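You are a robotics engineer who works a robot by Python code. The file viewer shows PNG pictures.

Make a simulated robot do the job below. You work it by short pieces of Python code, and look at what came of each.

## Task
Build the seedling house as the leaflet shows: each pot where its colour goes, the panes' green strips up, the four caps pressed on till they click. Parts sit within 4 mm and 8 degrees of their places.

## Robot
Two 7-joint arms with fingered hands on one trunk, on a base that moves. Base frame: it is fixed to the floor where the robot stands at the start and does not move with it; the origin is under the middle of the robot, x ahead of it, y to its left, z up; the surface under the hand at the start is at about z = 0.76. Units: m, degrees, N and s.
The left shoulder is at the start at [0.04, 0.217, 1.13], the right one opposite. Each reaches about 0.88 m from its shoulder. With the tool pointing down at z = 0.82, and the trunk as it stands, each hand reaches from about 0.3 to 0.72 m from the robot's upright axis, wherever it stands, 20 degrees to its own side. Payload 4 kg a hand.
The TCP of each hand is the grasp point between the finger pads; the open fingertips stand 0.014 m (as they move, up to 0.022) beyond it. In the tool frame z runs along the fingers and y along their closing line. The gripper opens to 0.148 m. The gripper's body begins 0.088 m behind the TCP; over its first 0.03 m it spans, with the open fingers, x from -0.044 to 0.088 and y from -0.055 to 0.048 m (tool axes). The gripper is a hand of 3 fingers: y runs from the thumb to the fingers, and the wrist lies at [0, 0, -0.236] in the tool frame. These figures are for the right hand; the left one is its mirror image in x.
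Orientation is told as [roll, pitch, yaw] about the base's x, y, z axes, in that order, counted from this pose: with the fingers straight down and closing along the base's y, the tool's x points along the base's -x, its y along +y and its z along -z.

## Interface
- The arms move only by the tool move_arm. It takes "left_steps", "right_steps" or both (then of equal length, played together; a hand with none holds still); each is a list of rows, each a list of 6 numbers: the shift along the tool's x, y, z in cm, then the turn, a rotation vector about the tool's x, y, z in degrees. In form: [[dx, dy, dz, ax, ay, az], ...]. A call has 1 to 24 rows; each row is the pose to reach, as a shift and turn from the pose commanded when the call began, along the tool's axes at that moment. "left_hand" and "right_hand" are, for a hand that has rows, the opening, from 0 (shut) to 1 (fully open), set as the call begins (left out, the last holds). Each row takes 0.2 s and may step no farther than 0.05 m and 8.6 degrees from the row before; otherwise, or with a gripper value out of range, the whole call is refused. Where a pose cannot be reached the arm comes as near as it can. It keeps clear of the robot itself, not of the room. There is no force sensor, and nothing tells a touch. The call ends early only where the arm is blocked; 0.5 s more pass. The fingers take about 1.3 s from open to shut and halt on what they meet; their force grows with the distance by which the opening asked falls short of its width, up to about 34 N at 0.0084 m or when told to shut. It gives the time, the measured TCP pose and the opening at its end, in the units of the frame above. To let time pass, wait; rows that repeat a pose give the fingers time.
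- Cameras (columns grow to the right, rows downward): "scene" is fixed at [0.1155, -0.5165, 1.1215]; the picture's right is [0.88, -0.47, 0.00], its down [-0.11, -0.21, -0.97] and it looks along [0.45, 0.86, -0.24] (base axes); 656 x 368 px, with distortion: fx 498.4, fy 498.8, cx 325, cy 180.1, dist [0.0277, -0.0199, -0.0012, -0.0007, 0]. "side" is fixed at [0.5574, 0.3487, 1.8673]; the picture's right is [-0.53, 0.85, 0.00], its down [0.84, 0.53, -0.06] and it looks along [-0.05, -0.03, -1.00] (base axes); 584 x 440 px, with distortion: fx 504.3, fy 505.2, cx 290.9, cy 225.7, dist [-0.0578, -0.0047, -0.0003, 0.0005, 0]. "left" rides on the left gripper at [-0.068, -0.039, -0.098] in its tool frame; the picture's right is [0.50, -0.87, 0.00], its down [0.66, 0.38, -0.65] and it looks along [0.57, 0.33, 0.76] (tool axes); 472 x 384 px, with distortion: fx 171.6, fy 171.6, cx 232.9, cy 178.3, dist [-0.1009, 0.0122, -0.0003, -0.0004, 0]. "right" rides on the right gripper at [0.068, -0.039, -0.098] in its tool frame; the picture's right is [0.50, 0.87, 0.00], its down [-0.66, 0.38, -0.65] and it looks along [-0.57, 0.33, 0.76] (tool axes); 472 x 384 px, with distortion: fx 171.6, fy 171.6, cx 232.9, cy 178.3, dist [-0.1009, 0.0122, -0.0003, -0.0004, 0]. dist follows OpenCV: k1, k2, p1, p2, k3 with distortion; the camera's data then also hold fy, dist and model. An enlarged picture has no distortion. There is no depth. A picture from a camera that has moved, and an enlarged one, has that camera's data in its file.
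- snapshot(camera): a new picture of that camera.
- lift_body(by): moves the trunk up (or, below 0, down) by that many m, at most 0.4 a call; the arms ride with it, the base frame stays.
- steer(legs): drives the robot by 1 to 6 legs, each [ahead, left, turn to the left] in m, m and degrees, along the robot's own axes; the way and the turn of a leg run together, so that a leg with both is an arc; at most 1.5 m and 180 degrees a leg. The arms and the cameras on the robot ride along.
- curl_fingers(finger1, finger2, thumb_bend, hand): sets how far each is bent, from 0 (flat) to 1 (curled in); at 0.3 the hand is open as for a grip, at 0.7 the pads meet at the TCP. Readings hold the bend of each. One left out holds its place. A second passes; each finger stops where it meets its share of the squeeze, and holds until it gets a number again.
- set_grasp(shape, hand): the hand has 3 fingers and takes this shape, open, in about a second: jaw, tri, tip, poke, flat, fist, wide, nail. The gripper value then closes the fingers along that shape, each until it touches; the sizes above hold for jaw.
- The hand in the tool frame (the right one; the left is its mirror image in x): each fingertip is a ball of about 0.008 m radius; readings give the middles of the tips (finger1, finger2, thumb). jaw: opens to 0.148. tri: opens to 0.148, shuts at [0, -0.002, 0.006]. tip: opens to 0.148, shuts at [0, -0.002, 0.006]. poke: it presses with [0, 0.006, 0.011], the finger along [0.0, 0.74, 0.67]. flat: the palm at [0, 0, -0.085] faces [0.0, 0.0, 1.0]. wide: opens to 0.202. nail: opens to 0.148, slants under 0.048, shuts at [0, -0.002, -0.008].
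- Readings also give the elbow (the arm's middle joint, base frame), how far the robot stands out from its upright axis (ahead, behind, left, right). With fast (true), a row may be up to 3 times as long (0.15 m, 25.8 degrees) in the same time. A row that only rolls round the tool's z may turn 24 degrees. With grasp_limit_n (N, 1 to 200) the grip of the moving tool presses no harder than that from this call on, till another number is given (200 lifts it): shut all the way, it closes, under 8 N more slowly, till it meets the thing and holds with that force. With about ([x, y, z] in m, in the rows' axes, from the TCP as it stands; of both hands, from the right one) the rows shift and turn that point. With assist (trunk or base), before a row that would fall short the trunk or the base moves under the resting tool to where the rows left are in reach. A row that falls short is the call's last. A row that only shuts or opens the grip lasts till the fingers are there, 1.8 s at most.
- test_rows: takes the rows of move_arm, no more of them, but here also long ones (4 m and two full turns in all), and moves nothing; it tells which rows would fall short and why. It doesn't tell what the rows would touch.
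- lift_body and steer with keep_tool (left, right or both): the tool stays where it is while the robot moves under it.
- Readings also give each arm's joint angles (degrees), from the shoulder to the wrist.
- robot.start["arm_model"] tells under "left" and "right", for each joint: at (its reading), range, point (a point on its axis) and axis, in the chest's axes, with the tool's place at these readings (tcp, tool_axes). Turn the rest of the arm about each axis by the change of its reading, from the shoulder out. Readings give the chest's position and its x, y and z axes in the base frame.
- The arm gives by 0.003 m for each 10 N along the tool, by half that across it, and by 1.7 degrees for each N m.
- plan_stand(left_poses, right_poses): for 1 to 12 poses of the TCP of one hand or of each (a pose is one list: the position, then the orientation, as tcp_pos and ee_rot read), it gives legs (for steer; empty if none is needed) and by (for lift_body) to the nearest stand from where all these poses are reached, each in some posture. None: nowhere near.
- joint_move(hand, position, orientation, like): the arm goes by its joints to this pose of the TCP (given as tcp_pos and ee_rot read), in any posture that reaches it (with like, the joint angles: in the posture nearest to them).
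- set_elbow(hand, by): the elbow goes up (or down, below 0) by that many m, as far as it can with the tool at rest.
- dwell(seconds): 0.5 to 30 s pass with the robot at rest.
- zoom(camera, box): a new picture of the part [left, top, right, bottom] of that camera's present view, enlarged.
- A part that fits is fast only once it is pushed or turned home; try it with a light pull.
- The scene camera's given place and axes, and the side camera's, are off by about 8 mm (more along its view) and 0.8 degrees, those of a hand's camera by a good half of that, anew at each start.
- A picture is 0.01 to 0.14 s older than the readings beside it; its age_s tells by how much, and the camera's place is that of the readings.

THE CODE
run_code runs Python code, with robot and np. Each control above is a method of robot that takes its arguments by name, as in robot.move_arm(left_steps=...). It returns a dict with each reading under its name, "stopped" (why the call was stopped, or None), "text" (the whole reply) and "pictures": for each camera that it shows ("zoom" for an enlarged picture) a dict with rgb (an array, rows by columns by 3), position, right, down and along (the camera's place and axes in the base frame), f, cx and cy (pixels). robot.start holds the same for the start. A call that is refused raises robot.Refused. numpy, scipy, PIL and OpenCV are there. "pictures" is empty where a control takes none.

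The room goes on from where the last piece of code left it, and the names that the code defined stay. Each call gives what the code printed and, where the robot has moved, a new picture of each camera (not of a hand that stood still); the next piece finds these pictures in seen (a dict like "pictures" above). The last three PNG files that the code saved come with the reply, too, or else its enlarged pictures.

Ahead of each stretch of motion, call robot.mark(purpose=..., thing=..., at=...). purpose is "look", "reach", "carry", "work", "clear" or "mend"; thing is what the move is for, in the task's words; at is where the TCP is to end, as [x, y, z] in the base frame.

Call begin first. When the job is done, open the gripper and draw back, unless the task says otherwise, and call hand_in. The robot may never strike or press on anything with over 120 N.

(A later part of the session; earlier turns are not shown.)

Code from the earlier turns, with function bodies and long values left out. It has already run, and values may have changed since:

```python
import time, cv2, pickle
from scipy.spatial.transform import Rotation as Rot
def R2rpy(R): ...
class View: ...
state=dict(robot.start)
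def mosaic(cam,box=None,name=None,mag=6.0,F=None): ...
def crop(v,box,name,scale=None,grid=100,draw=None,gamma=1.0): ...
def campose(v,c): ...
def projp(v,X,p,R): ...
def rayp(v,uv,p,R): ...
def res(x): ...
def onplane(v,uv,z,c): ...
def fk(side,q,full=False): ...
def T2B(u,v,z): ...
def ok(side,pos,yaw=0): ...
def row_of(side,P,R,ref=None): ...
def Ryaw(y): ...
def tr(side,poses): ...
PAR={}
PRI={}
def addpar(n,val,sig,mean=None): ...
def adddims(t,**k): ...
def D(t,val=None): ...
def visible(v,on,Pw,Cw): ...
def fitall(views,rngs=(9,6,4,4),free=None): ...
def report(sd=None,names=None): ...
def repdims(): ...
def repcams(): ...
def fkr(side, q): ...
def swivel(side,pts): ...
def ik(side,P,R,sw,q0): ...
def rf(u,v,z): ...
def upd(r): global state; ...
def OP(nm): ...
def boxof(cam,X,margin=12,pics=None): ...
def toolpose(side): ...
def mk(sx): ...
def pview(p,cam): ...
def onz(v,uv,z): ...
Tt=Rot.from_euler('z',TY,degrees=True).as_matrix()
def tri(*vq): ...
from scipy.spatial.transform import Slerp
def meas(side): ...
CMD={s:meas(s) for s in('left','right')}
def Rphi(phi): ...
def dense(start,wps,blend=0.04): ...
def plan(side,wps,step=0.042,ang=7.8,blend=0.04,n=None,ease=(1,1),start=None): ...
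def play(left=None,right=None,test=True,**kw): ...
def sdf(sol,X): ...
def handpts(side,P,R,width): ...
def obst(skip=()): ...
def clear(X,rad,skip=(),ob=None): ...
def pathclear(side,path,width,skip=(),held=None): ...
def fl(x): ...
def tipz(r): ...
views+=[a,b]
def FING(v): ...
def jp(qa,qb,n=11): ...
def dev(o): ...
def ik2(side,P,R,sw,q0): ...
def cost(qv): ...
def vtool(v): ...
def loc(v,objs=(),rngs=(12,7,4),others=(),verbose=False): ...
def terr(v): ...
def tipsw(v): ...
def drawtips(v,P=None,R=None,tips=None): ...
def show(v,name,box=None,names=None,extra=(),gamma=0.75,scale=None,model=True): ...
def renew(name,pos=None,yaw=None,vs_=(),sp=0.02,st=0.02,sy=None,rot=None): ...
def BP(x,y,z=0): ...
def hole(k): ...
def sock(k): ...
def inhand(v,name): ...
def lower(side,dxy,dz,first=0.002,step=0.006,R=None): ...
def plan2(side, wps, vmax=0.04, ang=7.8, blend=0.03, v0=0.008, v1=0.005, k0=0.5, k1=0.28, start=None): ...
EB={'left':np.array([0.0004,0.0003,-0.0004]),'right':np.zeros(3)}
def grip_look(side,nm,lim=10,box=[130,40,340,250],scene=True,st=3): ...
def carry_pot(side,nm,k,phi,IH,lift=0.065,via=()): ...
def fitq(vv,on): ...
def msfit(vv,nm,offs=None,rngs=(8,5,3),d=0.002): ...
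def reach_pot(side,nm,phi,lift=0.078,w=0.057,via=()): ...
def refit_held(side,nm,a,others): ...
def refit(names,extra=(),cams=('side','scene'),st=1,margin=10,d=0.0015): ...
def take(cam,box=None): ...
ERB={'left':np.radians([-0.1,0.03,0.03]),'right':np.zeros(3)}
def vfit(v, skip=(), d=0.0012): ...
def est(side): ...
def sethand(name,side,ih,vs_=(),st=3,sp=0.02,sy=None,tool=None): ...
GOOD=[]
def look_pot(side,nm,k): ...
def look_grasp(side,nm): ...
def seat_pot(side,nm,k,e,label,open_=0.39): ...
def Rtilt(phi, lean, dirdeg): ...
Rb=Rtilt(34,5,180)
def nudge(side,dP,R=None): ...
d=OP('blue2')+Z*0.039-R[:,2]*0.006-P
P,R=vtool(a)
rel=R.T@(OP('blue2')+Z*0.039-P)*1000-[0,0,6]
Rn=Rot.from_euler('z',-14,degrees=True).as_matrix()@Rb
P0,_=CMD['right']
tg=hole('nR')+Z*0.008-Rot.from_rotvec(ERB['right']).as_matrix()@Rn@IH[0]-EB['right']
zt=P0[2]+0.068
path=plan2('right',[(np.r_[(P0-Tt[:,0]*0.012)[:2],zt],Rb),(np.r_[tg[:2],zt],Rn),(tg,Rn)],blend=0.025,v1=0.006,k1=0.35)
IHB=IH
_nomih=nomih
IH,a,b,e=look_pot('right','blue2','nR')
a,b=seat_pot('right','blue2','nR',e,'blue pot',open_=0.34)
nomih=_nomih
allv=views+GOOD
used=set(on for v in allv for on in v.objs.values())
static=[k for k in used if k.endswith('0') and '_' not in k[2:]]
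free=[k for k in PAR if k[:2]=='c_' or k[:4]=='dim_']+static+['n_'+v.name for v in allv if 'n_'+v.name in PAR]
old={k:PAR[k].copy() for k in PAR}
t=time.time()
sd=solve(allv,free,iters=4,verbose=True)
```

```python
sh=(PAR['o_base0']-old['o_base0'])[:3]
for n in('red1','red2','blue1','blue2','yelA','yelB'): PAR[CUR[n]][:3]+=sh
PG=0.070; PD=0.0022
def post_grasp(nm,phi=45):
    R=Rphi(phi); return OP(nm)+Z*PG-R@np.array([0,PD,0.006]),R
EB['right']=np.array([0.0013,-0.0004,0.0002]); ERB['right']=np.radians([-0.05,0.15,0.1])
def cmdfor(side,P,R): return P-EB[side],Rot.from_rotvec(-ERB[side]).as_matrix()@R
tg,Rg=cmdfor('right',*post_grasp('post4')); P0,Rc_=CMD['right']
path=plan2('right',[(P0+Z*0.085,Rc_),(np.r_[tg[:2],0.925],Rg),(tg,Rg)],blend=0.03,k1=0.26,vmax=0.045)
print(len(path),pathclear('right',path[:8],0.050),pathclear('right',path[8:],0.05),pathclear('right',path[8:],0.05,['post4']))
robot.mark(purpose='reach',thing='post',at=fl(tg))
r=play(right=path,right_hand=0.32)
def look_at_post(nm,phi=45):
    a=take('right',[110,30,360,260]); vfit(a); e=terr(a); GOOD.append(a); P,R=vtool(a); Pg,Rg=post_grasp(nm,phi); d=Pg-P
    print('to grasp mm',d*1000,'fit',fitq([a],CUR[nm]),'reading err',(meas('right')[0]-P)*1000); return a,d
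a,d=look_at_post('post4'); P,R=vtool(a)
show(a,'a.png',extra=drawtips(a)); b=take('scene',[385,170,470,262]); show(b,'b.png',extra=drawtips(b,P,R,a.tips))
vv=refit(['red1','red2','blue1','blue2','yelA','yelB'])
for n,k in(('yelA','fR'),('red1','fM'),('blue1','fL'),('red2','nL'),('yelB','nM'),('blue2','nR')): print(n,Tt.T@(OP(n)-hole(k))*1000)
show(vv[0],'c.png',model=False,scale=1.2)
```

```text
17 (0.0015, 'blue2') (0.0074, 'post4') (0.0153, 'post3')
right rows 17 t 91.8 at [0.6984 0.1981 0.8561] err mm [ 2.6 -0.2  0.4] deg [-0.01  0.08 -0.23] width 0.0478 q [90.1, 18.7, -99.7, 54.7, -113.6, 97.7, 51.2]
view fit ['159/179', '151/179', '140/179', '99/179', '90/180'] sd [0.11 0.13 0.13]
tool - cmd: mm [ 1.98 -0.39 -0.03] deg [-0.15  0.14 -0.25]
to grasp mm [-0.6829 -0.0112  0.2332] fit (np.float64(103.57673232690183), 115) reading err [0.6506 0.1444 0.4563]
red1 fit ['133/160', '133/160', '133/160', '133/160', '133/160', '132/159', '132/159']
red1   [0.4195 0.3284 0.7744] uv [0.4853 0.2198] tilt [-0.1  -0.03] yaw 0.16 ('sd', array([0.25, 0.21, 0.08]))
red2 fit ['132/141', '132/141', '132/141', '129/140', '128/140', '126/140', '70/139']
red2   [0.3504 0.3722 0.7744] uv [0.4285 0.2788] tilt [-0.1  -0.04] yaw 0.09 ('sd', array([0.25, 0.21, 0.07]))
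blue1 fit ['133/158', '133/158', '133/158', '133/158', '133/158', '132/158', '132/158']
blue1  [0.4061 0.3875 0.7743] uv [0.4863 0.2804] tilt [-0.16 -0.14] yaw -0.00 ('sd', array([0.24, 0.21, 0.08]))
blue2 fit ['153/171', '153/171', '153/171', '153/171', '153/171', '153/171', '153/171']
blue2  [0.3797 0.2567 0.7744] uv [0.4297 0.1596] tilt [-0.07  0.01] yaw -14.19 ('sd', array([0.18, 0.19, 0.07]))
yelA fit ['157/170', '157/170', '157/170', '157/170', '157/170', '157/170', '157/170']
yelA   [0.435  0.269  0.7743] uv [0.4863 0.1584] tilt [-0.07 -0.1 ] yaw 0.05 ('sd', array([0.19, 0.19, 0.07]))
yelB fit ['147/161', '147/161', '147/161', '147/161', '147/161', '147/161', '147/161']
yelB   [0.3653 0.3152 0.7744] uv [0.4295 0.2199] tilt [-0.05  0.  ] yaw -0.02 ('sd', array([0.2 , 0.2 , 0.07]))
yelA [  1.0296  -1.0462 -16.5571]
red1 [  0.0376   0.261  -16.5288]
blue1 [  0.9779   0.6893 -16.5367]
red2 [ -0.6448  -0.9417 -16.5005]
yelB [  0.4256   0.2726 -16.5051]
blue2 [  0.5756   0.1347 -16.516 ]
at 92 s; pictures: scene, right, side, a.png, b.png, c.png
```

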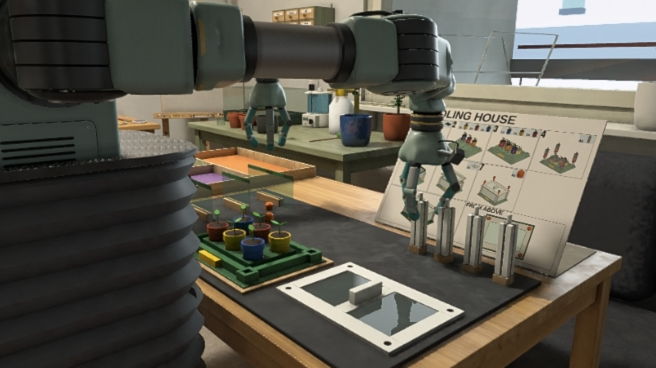

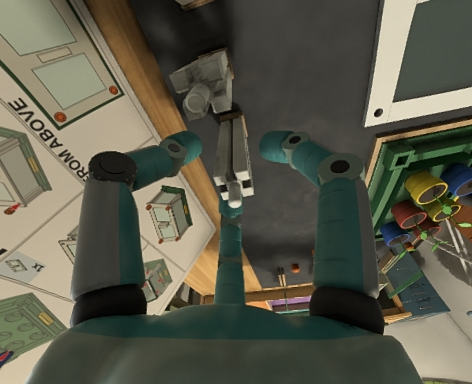

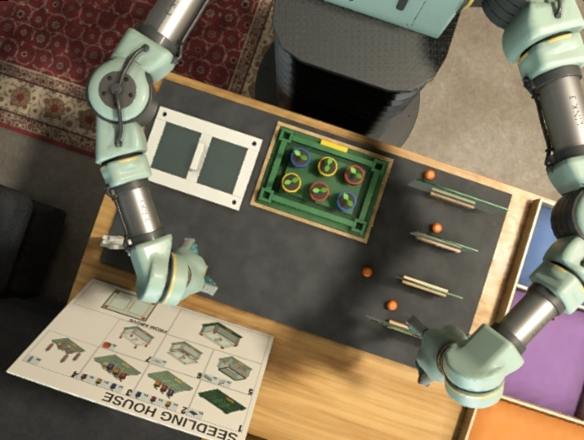

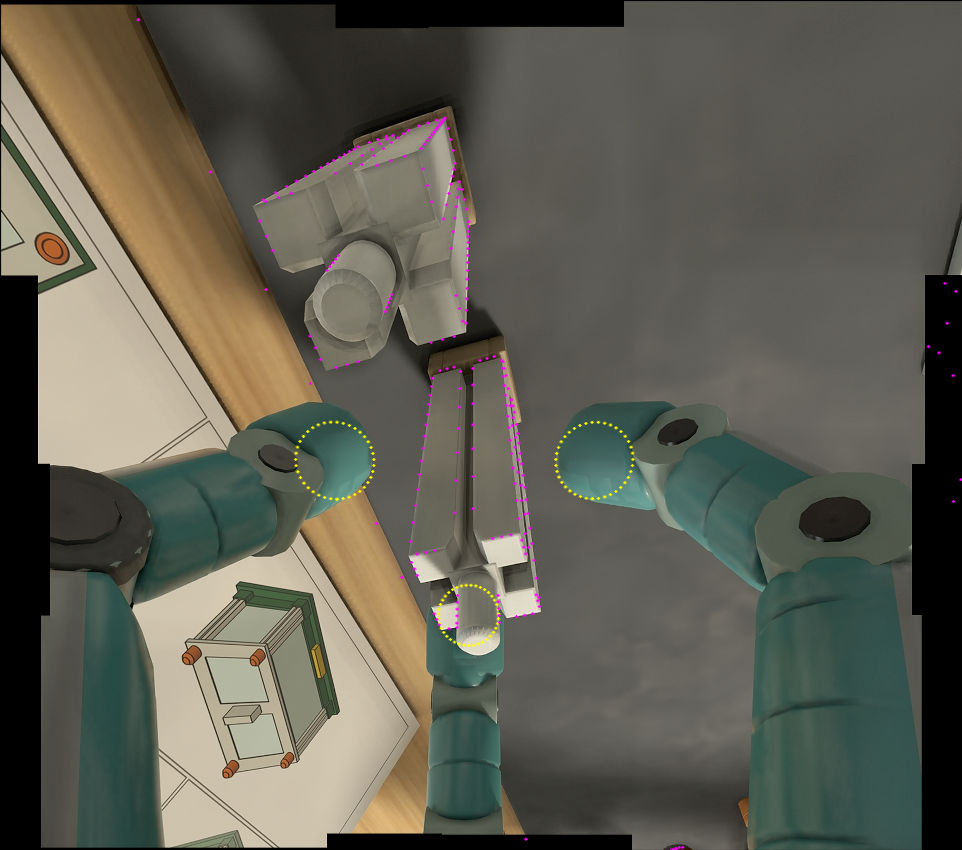

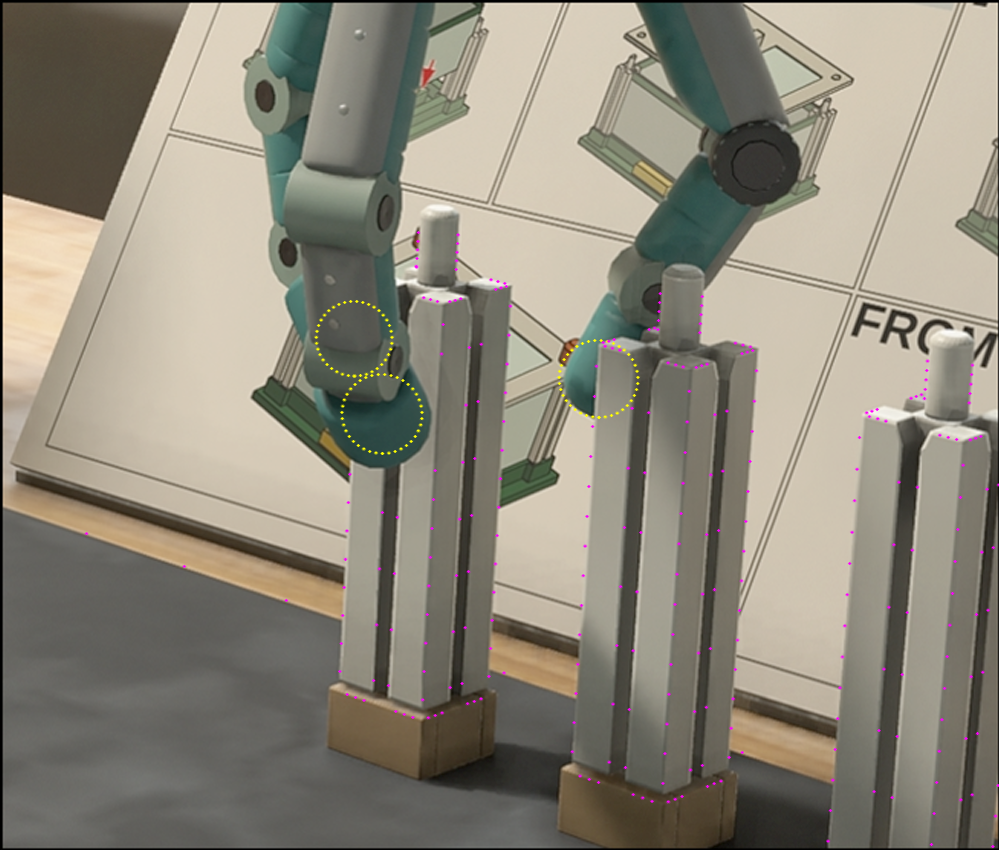

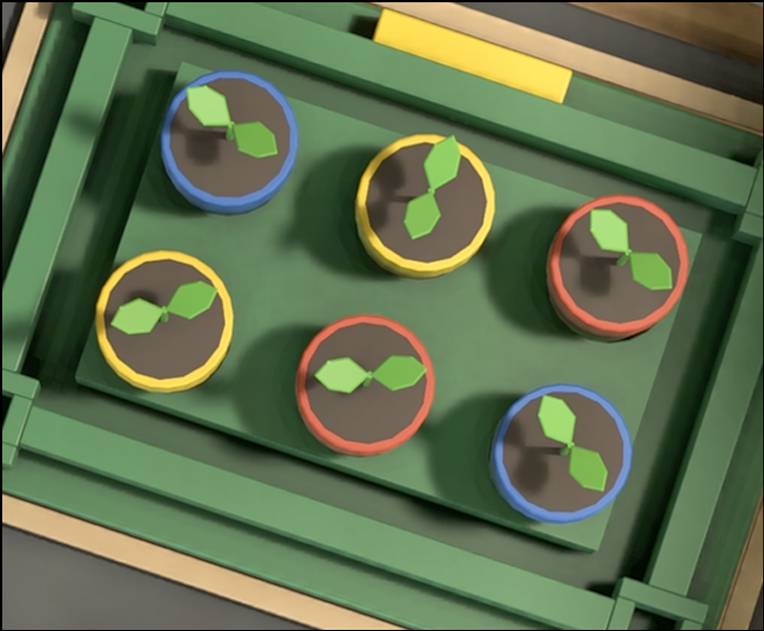

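```python
def fit_post(nm,a,others,ih=None,st=2,sy=4,d=0.001,rngs=(10,6,3)):
    if ih is None: renew(nm,vs_=[a]+others,st=st,sy=sy,sp=0.004,rot=PAR[CUR[nm]][3:5])
    else: sethand(nm,a.cam,ih,vs_=[a]+others,st=st,sy=sy,sp=0.004,tool=vtool(a))
    sd=msfit([a]+others,nm,d=d,rngs=rngs); report(sd,[nm]); ih=inhand(a,nm); print('  sd ang',np.degrees(sd[CUR[nm]][3:]).round(2),'in hand: grip point',(ih[0]+ih[1][:,2]*PG)*1000,'axis',np.degrees(ih[1][:2,2]).round(2)); return ih
r=play(right=[CMD['right']],right_hand=0.0,grasp_limit_n=15); print(state['right_fingertips'])
a=take('right',[110,30,360,260]); b=take('scene',[385,170,470,262]); vfit(a,['post4']); terr(a)
IH=fit_post('post4',a,[b]); P,R=vtool(a)
show(a,'a.png',box=[500,450,1100,1200],extra=drawtips(a)); show(b,'b.png',extra=drawtips(b,P,R,a.tips))
```

```text
right rows 1 t 93.4 at [0.6986 0.1979 0.8558] err mm [ 2.8 -0.5  0.1] deg [-0.05  0.11 -0.26] width 0.0227 q [90.1, 18.7, -99.8, 54.7, -113.6, 97.7, 51.2]
[[0.0167, 0.0086, 0.0048], [-0.0167, 0.0102, 0.0054], [-0.0003, -0.0169, 0.0061]]
view fit ['55/63', '55/63', '36/61', '29/62', '27/64'] sd [0.13 0.19 0.28]
tool - cmd: mm [ 2.06 -0.69 -0.34] deg [-0.15  0.17 -0.21]
post4 fit ['134/163', '134/163', '123/163', '122/163', '120/164', '120/163', '104/162']
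post4  [0.6951 0.1995 0.7801] uv [0.7226 0.0294] tilt [0.08 0.21] yaw 14.23 ('sd', array([0.08, 0.13, 0.12]))
  sd ang [0.12 0.07 0.29] in hand: grip point [-0.1911  3.0219  5.2097] axis [ 0.06 -0.26]
at 93 s; pictures: scene, right, side, a.png, b.png
```

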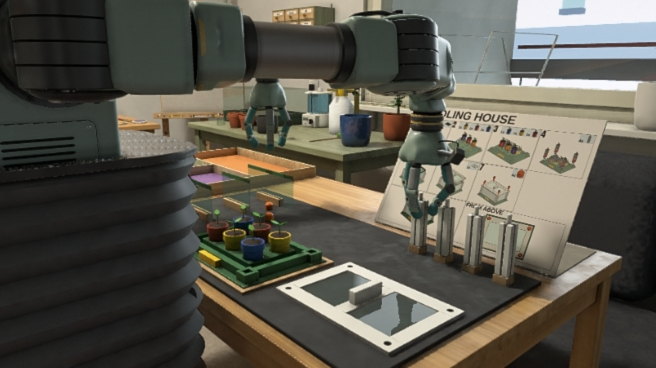

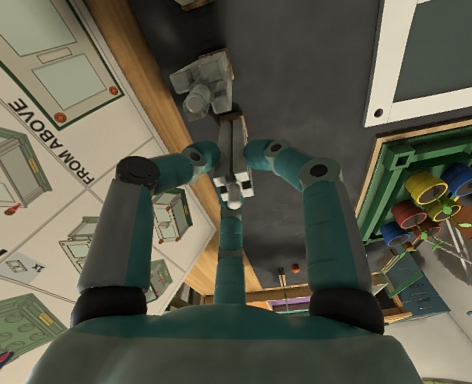

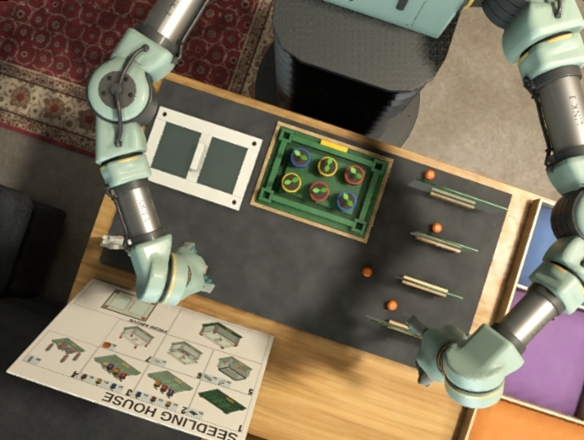

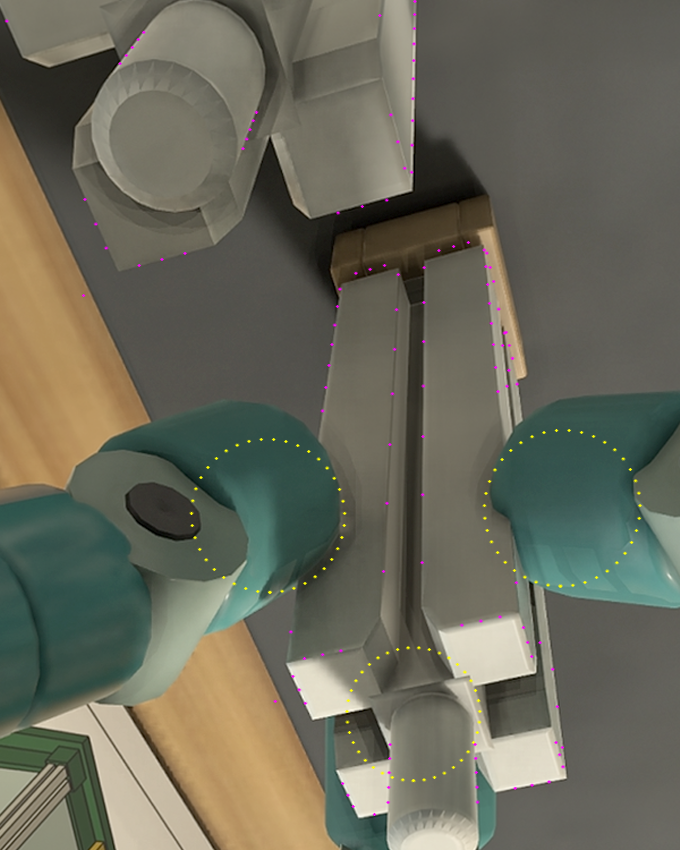

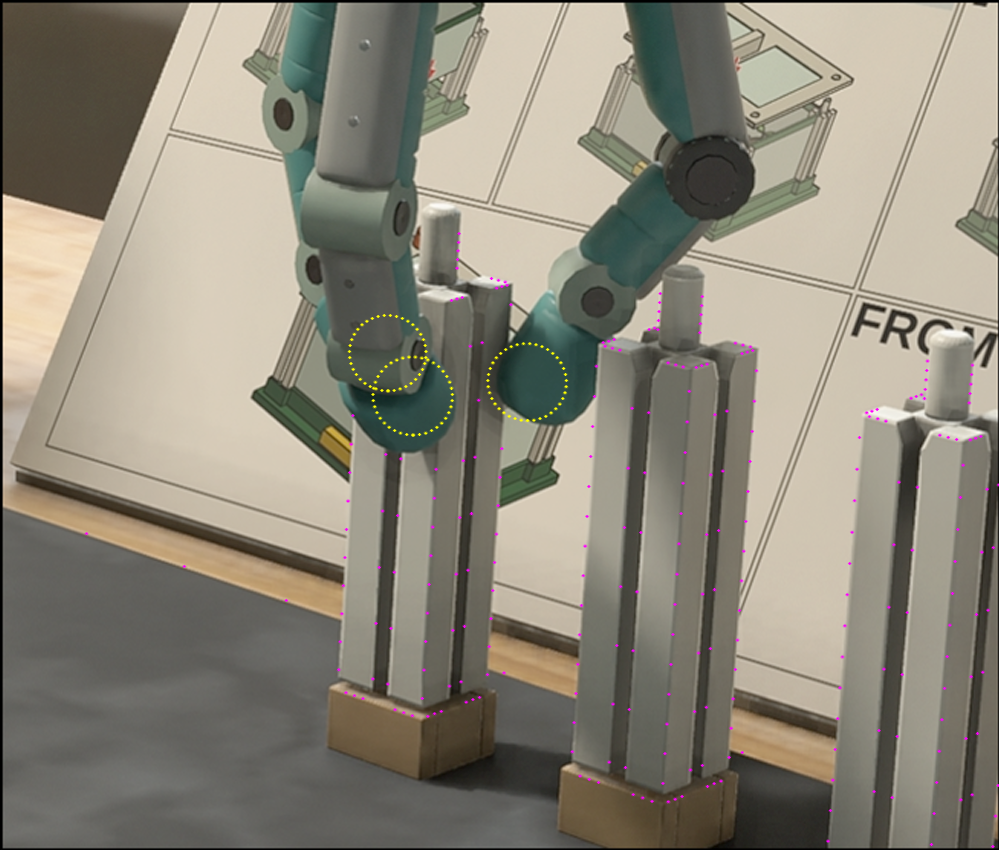

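```python
def Rz(d): return Rot.from_euler('z',d,degrees=True).as_matrix()
def tool_for(ih,p,Ro): 
    R=Ro@ih[1].T; return p-R@ih[0],R
def baseR(): return opose(PAR[CUR['base']])[1]
def carry_post(nm,k,IH,ztip=0.826,via=(),hov=0.023):
    P0,Rc_=CMD['right']; Pt,Rt=cmdfor('right',*tool_for(IH,sock(k)+Z*hov,baseR())); zt=ztip+0.016+IH[0][2]
    Rt=Rot.from_rotvec(Z*Rot.from_matrix(Rt@Rc_.T).as_rotvec()[2]).as_matrix()@Rc_
    Pt=sock(k)+Z*hov-Rot.from_rotvec(ERB['right']).as_matrix()@Rt@IH[0]-EB['right']
    path=plan2('right',[(np.r_[P0[:2],zt],Rc_)]+[(np.r_[q[:2],zt],Rt) for q in via]+[(np.r_[Pt[:2],zt],Rt),(Pt,Rt)],blend=0.02,v0=0.005,k0=0.4,v1=0.005,k1=0.35,vmax=0.042)
    ob=obst([nm]); cl=min([clear(np.array([P+R@IH[0]+Z*z for z in(-0.004,0.01,0.03,0.05,0.07)]),np.array([.012,.016,.016,.016,.016]),ob=ob) for P,R in path[4:-3]],key=lambda a:a[0])
    print('rows',len(path),'post clear',cl,'hand clear',pathclear('right',path,0.028,[nm])); return path,Pt
EB['right']=np.array([0.0009,0.0002,0.0]); ERB['right']=np.radians([0,0.12,0.0])
path,tg=carry_post('post4','NR',IH)
robot.mark(purpose='carry',thing='post',at=fl(tg-Z*0.023))
r=play(right=path)
def look_post(nm,k,IH,scene=True,box=[110,20,360,260],extra=[]):
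    sethand(nm,'right',IH); a=take('right',box); vv=[take('scene',boxof('scene',[OP(nm)-Z*0.035,OP(nm)+Z*0.11],16))] if scene else []
    vfit(a,[nm]); e=terr(a); ih=fit_post(nm,a,vv+extra,IH,rngs=(14,8,5,3)); p,Ro=opose(PAR[CUR[nm]])
    print('  body bottom to socket (u,v,z)',Tt.T@(sock(k)-p)*1000,'tip',Tt.T@(sock(k)-p+Ro[:,2]*0.015)*1000,'yaw diff %.2f'%np.degrees(PAR[CUR[nm]][5]-PAR[CUR['base']][5]))
    return ih,a,vv,e
IH,a,vv,e=look_post('post4','NR',IH); show(a,'a.png',box=[450,400,1150,1200]); show(vv[0],'b.png')
b=vv[0]; q=proj(b,sock('NR'))[0]; show(b,'c.png',box=[q[0]-110,q[1]-170,q[0]+110,q[1]+60],model=False,gamma=0.6)
```

```text
rows 17 post clear (0.0201, 'blue2') hand clear (0.0162, 'post3')
right rows 17 t 98.0 at [0.3545 0.1984 0.8911] err mm [ 1.8 -2.5  2. ] deg [ 0.07  0.11 -0.04] width 0.0227 q [89.9, 27.2, -91.4, 138.8, -126.0, 107.2, 123.4]
view fit ['510/624', '510/624', '510/624', '509/624', '509/624'] sd [0.11 0.11 0.08]
tool - cmd: mm [ 1.24 -1.56  0.84] deg [ 0.08  0.14 -0.  ]
post4 fit ['144/175', '144/175', '144/175', '143/175', '143/175', '143/175', '109/175']
post4  [0.351  0.2021 0.8146] uv [0.3889 0.1133] tilt [0.36 0.86] yaw 14.31 ('sd', array([0.07, 0.19, 0.12]))
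  sd ang [0.15 0.06 0.28] in hand: grip point [-0.9676  2.785   5.3698] axis [-0.27 -0.86]
  body bottom to socket (u,v,z) [  0.1647   1.0673 -23.6889] tip [ 0.3606  0.9234 -8.6909] yaw diff 0.64
at 98 s; pictures: scene, right, side, a.png, b.png, c.png
```

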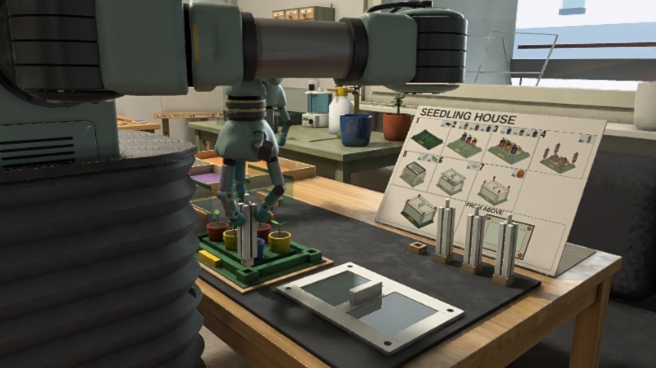

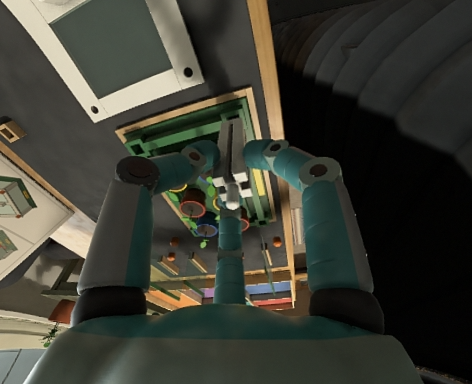

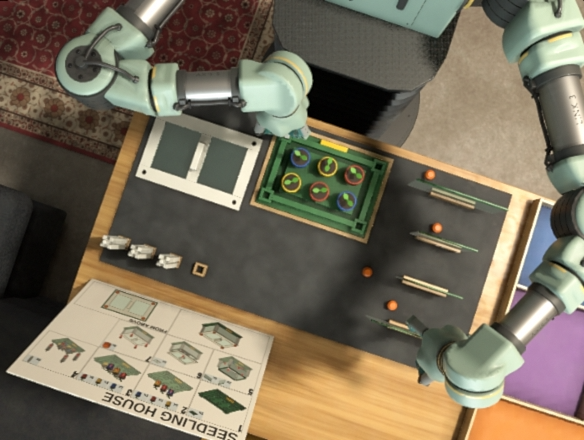

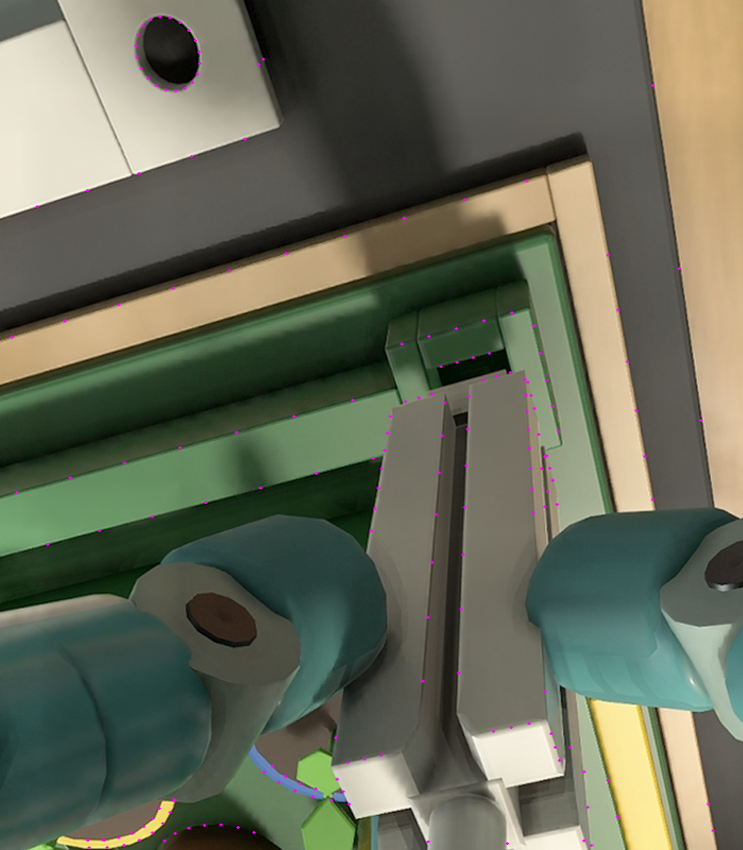

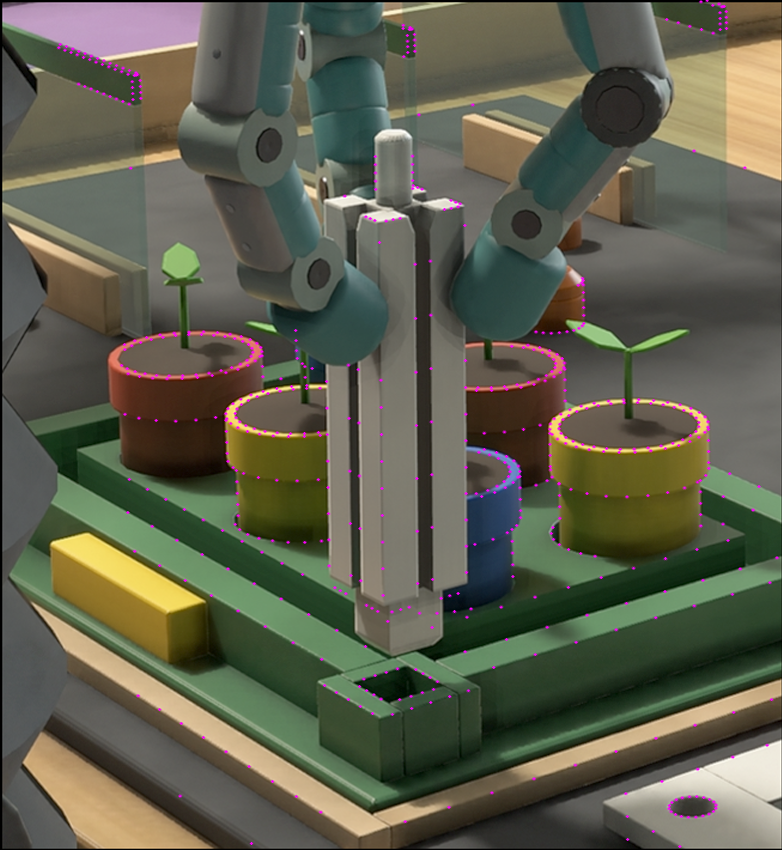

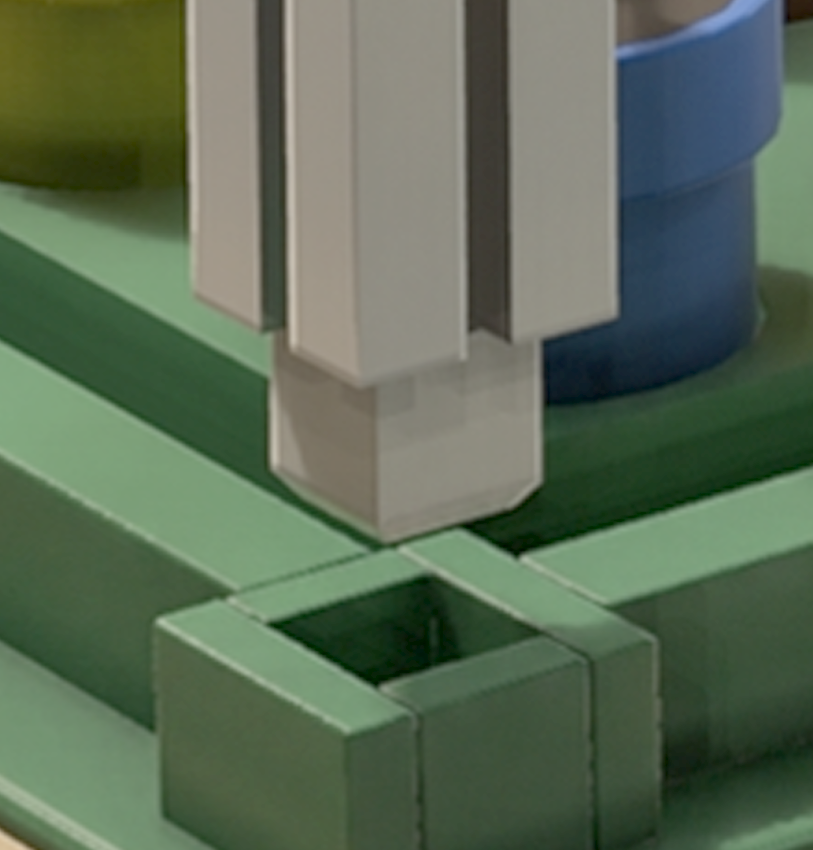

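```python
_prims0=prims
def prims(t,d,C):
    P,T=_prims0(t,d,C)
    if t=='post':
        E=[seg((i*d['tw'],j*d['tw'],-0.001),(i*d['tw'],j*d['tw'],-d['tl']+0.003),5,0.1) for i,j in SG]+rect((0,0,-d['tl']),d['tw']-0.002,d['tw']-0.002,3,0.2)
        P=np.vstack([P]+[e[0] for e in E]); T=np.vstack([T]+[e[1] for e in E])
    return P,T
_solids0=solids
def solids(t):
    s=_solids0(t)
    if t=='post': d=D(t); s=s+[('b',(0,0,-(d['tl']-.002)/2),(d['tw'],d['tw'],(d['tl']-.002)/2)),('b',(0,0,-d['tl']/2),(d['tw']-.002,d['tw']-.002,d['tl']/2))]
    return s
DZ=0.0023
for k in list(PAR):
    if k.startswith('o_post'): PAR[k][2]+=DZ; PRI[k][0][2]+=DZ
PAR['dim_post'][[2,4,5,6]]=[0.088,0.103,0.007,0.0145]; PRI['dim_post']=(PAR['dim_post'].copy(),np.array([1e-4,1e-4,1e-3,1e-4,1e-4,1e-3,2e-3]))
on=CUR['post4']
for rg in(6,4,3,3):
    for v in(a,b): v.obs[on]=search(v,on,rg)
    keep={id(v):v.obs for v in(a,b)}
    for v in(a,b): v.obs={on:v.obs[on]}
    sd=solve([a,b],[on,'dim_post'],iters=3)
    for v in(a,b): v.obs=keep[id(v)]
print(D('post')); report(sd,['post4']); PG=0.068
p,Ro=opose(PAR[on]); print('body bottom to socket',Tt.T@(sock('NR')-p)*1000,'tip',Tt.T@(sock('NR')-p+Ro[:,2]*D('post')['tl'])*1000)
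show(b,'c.png',box=[q[0]-110,q[1]-170,q[0]+110,q[1]+60],gamma=0.6)
v=GOOD[-3]; print(v.name)
for v in reversed(GOOD):
    if v.cam=='right' and np.linalg.norm((vtool(v)[0]-hole('nR'))[:2])<0.01: break
dr=[(proj(v,np.vstack([e_[0] for e_ in rect((0,0,0),.0075,.0075,8,0.0)])@baseR().T+sock('NR')-Z*dz),col) for dz,col in((0.014,(255,0,0)),(0.0166,(255,255,0)))]
q2=proj(v,sock('NR'))[0]; crop(v,[q2[0]-130,q2[1]-130,q2[0]+130,q2[1]+130],'b.png',draw=dr,gamma=0.5,scale=3)
```

```text
{'w': np.float64(0.011088919404348424), 's': np.float64(0.0019654666685517746), 'h': np.float64(0.0879273609772977), 'pr': np.float64(0.004046825321387989), 'ph': np.float64(0.10300000004992019), 'tw': np.float64(0.007072206871789993), 'tl': np.float64(0.01555289157195471)}
post4  [0.351  0.2016 0.8168] uv [0.3887 0.1128] tilt [-0.04  0.89] yaw 14.13 ('sd', array([0.07, 0.18, 0.18]))
body bottom to socket [  0.296    1.5918 -25.9348] tip [  0.5334   1.5451 -10.3838]
right56
at 98 s; pictures: c.png, b.png
```

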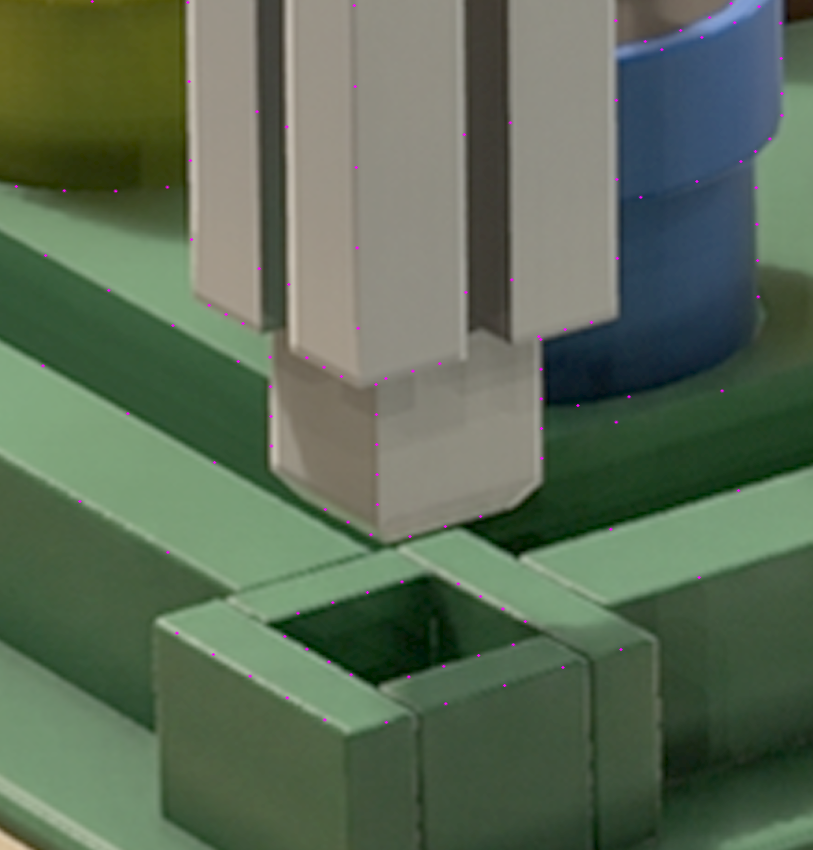

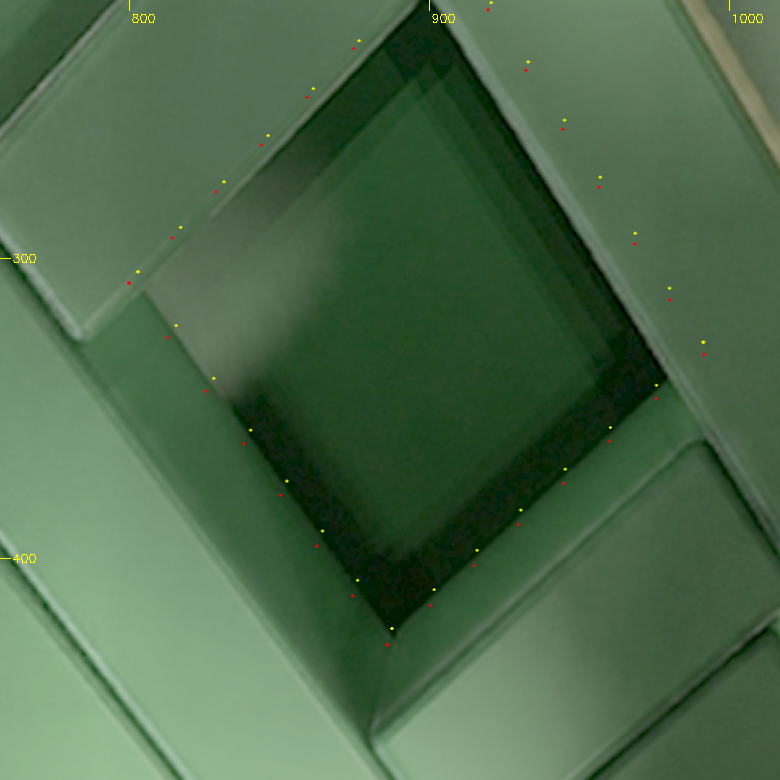

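```python
def cmd_to(side,a,nm,p_des,R_des,gain=1.0):
    # commanded pose that takes the held thing from where it is seen to the wanted pose
    p,Ro=opose(PAR[CUR[nm]]); P,R=vtool(a); dR=R_des@Ro.T
    Pn=p_des+dR@(P-p); return CMD[side][0]+(Pn-P),dR@CMD[side][1]
def line(side,tgt,n):
    P0,R0_=CMD[side]; sl=Slerp([0,1],Rot.from_matrix([R0_,tgt[1]])); return [(P0+(tgt[0]-P0)*s,sl(s).as_matrix()) for s in np.linspace(0,1,n+1)[1:]]
IH=inhand(a,'post4')
r=play(right=line('right',cmd_to('right',a,'post4',sock('NR')+Z*0.018,baseR()),2))
IH,a,vv,e=look_post('post4','NR',IH); b=vv[0]; q=proj(b,sock('NR'))[0]; show(b,'c.png',box=[q[0]-110,q[1]-170,q[0]+110,q[1]+60],gamma=0.6)
```

```text
right rows 2 t 98.9 at [0.3526 0.2012 0.8824] err mm [ 1.2 -1.3  1.2] deg [-0.07  0.09 -0.01] width 0.0227 q [89.2, 26.1, -92.7, 139.2, -128.3, 107.3, 125.3]
view fit ['515/635', '515/635', '515/635', '514/635', '514/635'] sd [0.1  0.1  0.08]
tool - cmd: mm [ 0.7  -0.87  0.72] deg [-0.07  0.12 -0.  ]
post4 fit ['178/195', '178/195', '178/195', '178/195', '178/195', '178/195', '178/195']
post4  [0.3504 0.2036 0.8087] uv [0.3886 0.1149] tilt [-0.23  0.03] yaw 13.95 ('sd', array([0.06, 0.14, 0.1 ]))
  sd ang [0.11 0.05 0.25] in hand: grip point [-0.9283  2.759   5.1674] axis [-0.71 -0.68]
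  body bottom to socket (u,v,z) [  0.4643  -0.5509 -17.8322] tip [ 0.487  -0.4955 -2.8323] yaw diff 0.27
at 99 s; pictures: scene, right, side, c.png
```

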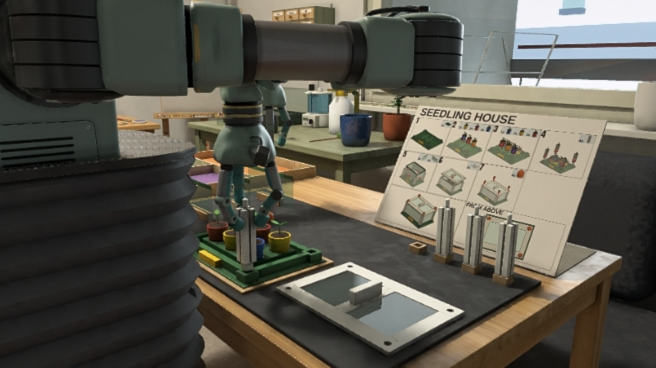

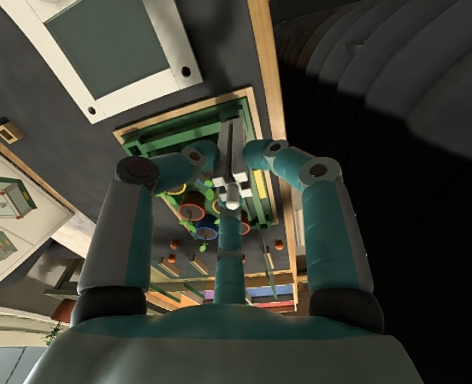

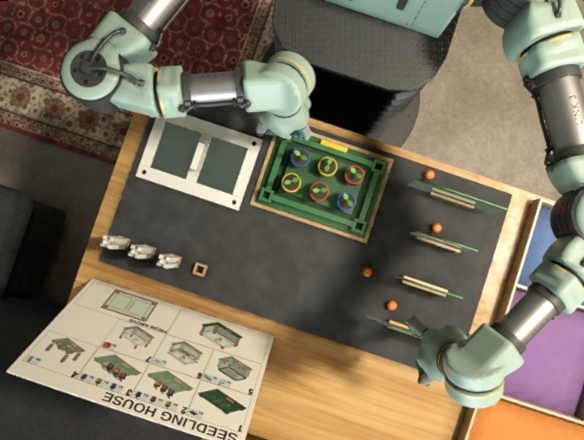

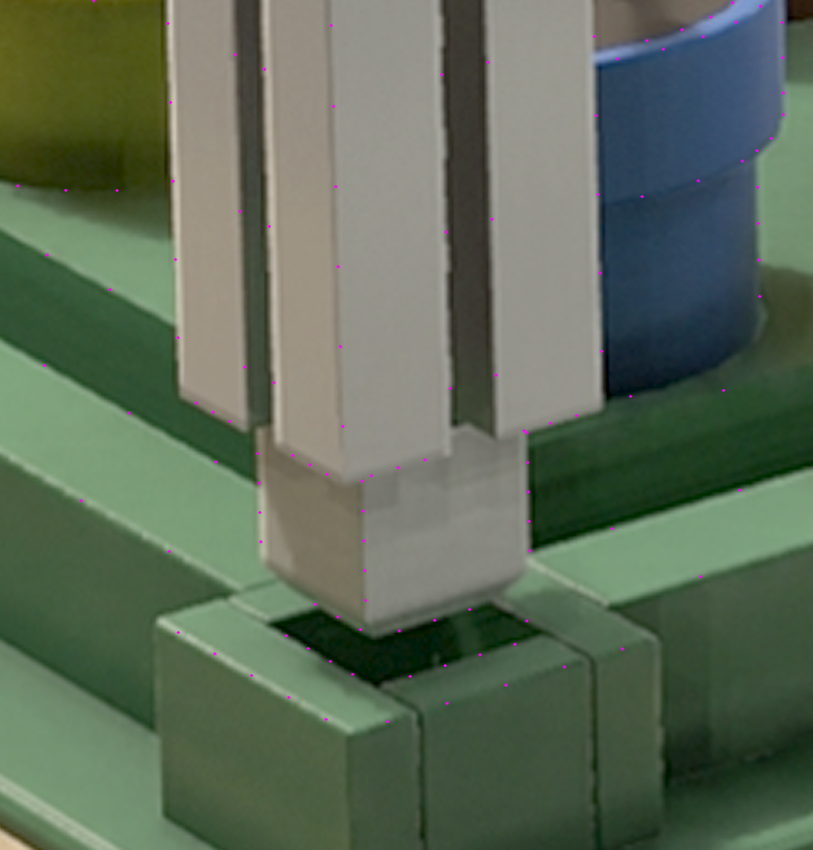

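```python
d=sock('NR')-OP('post4')
r=play(right=lower('right',d,-d[2]+0.002,first=0.0015,step=0.0045))
IH2,a,vv,e=look_post('post4','NR',IH); b=vv[0]; q=proj(b,sock('NR'))[0]; show(b,'c.png',box=[q[0]-110,q[1]-170,q[0]+110,q[1]+60],gamma=0.6)
```

```text
right rows 6 t 100.7 at [0.3528 0.2002 0.8637] err mm [ 0.8 -1.8  2.3] deg [ 0.07 -0.05 -0.04] width 0.0244 q [87.2, 26.3, -95.0, 138.9, -131.6, 106.2, 125.7]
view fit ['477/590', '476/587', '476/587', '476/587', '476/588'] sd [0.1  0.11 0.08]
tool - cmd: mm [ 0.55 -0.98  1.95] deg [ 0.03  0.01 -0.03]
post4 fit ['139/151', '139/151', '139/151', '139/151', '139/151', '139/151', '139/151']
post4  [0.351  0.2033 0.7912] uv [0.3892 0.1145] tilt [-0.04  0.09] yaw 13.37 ('sd', array([0.1 , 0.33, 0.12]))
  sd ang [0.24 0.07 0.29] in hand: grip point [-1.1124  2.5049  4.1051] axis [-0.73 -0.86]
  body bottom to socket (u,v,z) [-0.1163 -0.1054 -0.2961] tip [-0.09   -0.0998 14.7039] yaw diff -0.31
at 101 s; pictures: scene, right, side, c.png
```

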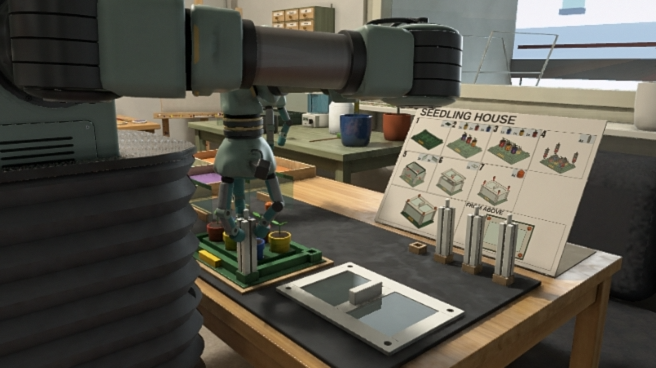

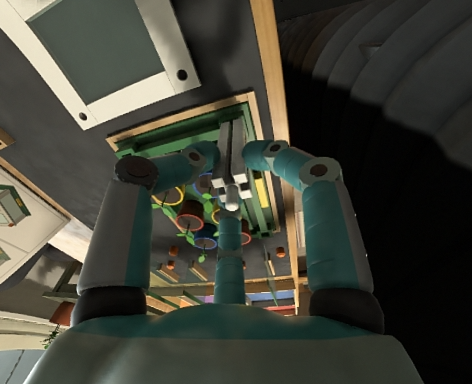

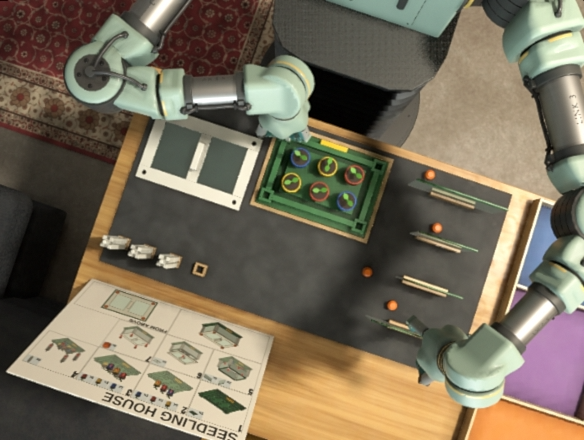

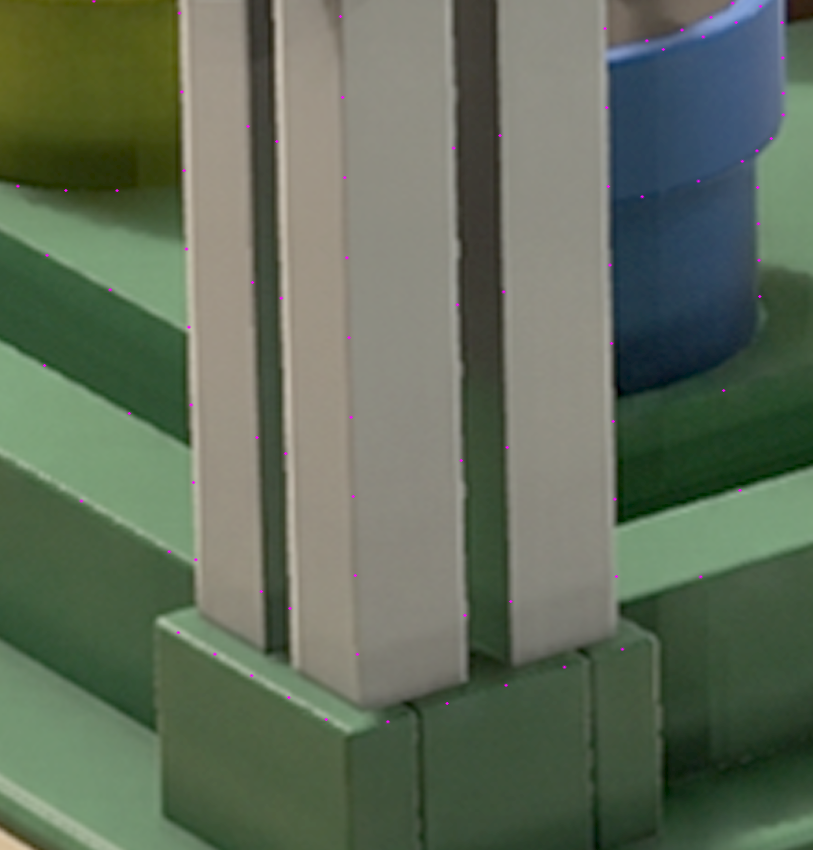

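```python
Pseat=CMD['right'][0].copy(); zb=OP('post4')[2]
robot.mark(purpose='work',thing='post',at=fl(Pseat))
r=play(right=[(Pseat+Z*0.0023,CMD['right'][1]),(Pseat+Z*0.0048,CMD['right'][1])])
IH3,a,vv,e=look_post('post4','NR',IH); b=vv[0]; q=proj(b,sock('NR'))[0]; show(b,'c.png',box=[q[0]-110,q[1]-170,q[0]+110,q[1]+160],gamma=0.6); print('post rose',(OP('post4')[2]-zb)*1000)
```

```text
right rows 2 t 101.6 at [0.353  0.2009 0.8671] err mm [ 1.  -1.1  1. ] deg [-0.09  0.08 -0.07] width 0.0243 q [87.4, 26.2, -94.6, 138.9, -131.0, 106.5, 125.5]
view fit ['478/583', '476/583', '475/583', '452/585', '259/587'] sd [0.1  0.11 0.08]
tool - cmd: mm [ 0.78 -0.74 -0.54] deg [-0.09  0.12 -0.05]
post4 fit ['159/177', '159/177', '159/177', '159/177', '159/177', '159/177', '159/177']
post4  [0.3511 0.203  0.793 ] uv [0.3892 0.1141] tilt [-0.44  0.27] yaw 13.95 ('sd', array([0.07, 0.14, 0.11]))
  sd ang [0.12 0.06 0.26] in hand: grip point [-1.074   2.3802  4.6302] axis [-1.   -0.77]
  body bottom to socket (u,v,z) [-0.1364  0.2492 -2.0898] tip [-0.0397  0.3436 12.9096] yaw diff 0.27
post rose 1.7937145861873782
at 102 s; pictures: scene, side, c.png
```

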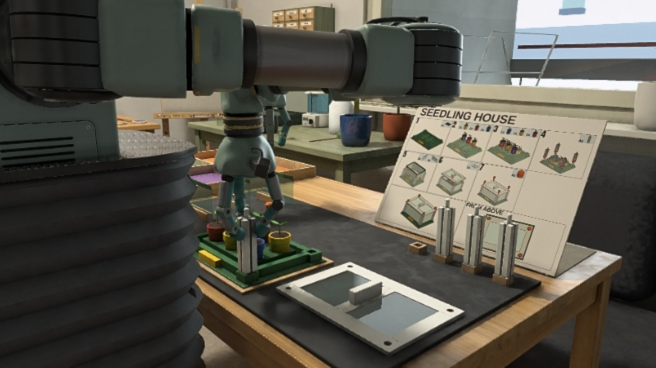

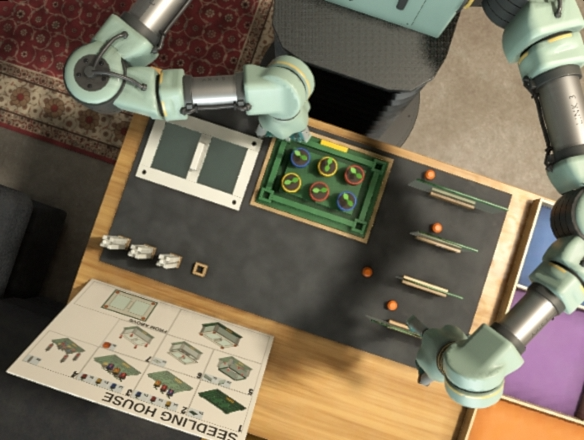

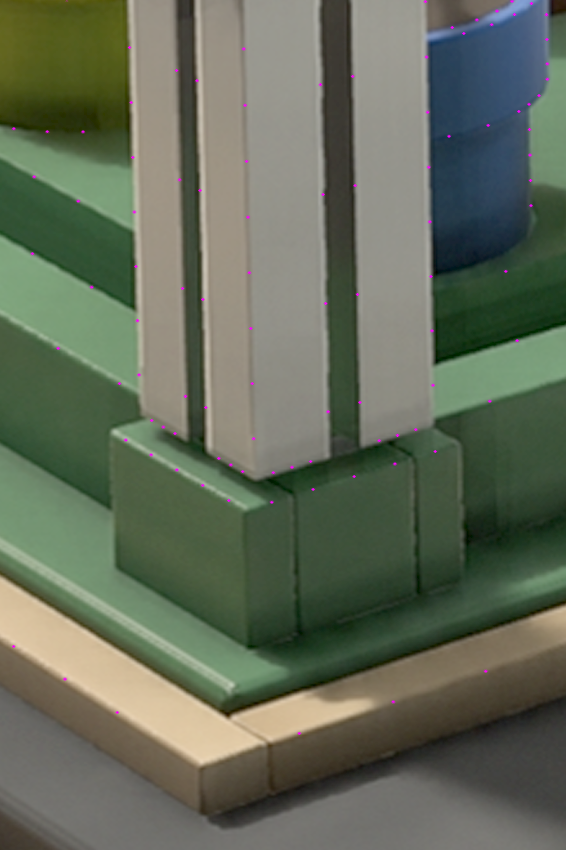

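```python
Rc_=CMD['right'][1]
r=play(right=[(Pseat+Z*z,Rc_) for z in(0.002,-0.001,-0.004,-0.007)],right_hand=0.0,grasp_limit_n=30); print(state['right_fingertips'])
IH3,a,vv,e=look_post('post4','NR',IH); b=vv[0]; show(b,'b.png')
```

```text
right rows 4 t 102.9 at [0.3516 0.2002 0.8603] err mm [-0.4 -1.9  5.9] deg [ 0.1  -0.18 -0.3 ] width 0.0253 q [86.7, 26.3, -95.3, 138.8, -132.2, 106.1, 126.0]
[[0.01, 0.0057, 0.0011], [-0.0181, 0.0099, 0.005], [0.001, -0.0151, 0.0033]]
view fit ['452/569', '451/569', '451/569', '215/555', '213/539'] sd [0.1  0.11 0.08]
tool - cmd: mm [-0.49 -1.06  6.01] deg [ 0.12 -0.08 -0.27]
post4 fit ['51/120', '51/144', '46/141', '46/150', '43/148', '37/125', '35/136']
post4  [0.3517 0.2024 0.786 ] uv [0.3896 0.1134] tilt [-1.27  0.27] yaw 14.46 ('sd', array([0.13, 0.51, 0.29]))
  sd ang [0.45 0.13 0.48] in hand: grip point [-2.6088  1.2695  6.3771] axis [-1.99 -0.37]
  body bottom to socket (u,v,z) [-0.5422  0.9612  4.8521] tip [-0.3958  1.2684 19.8483] yaw diff 0.79
at 103 s; pictures: scene, right, side, b.png
```

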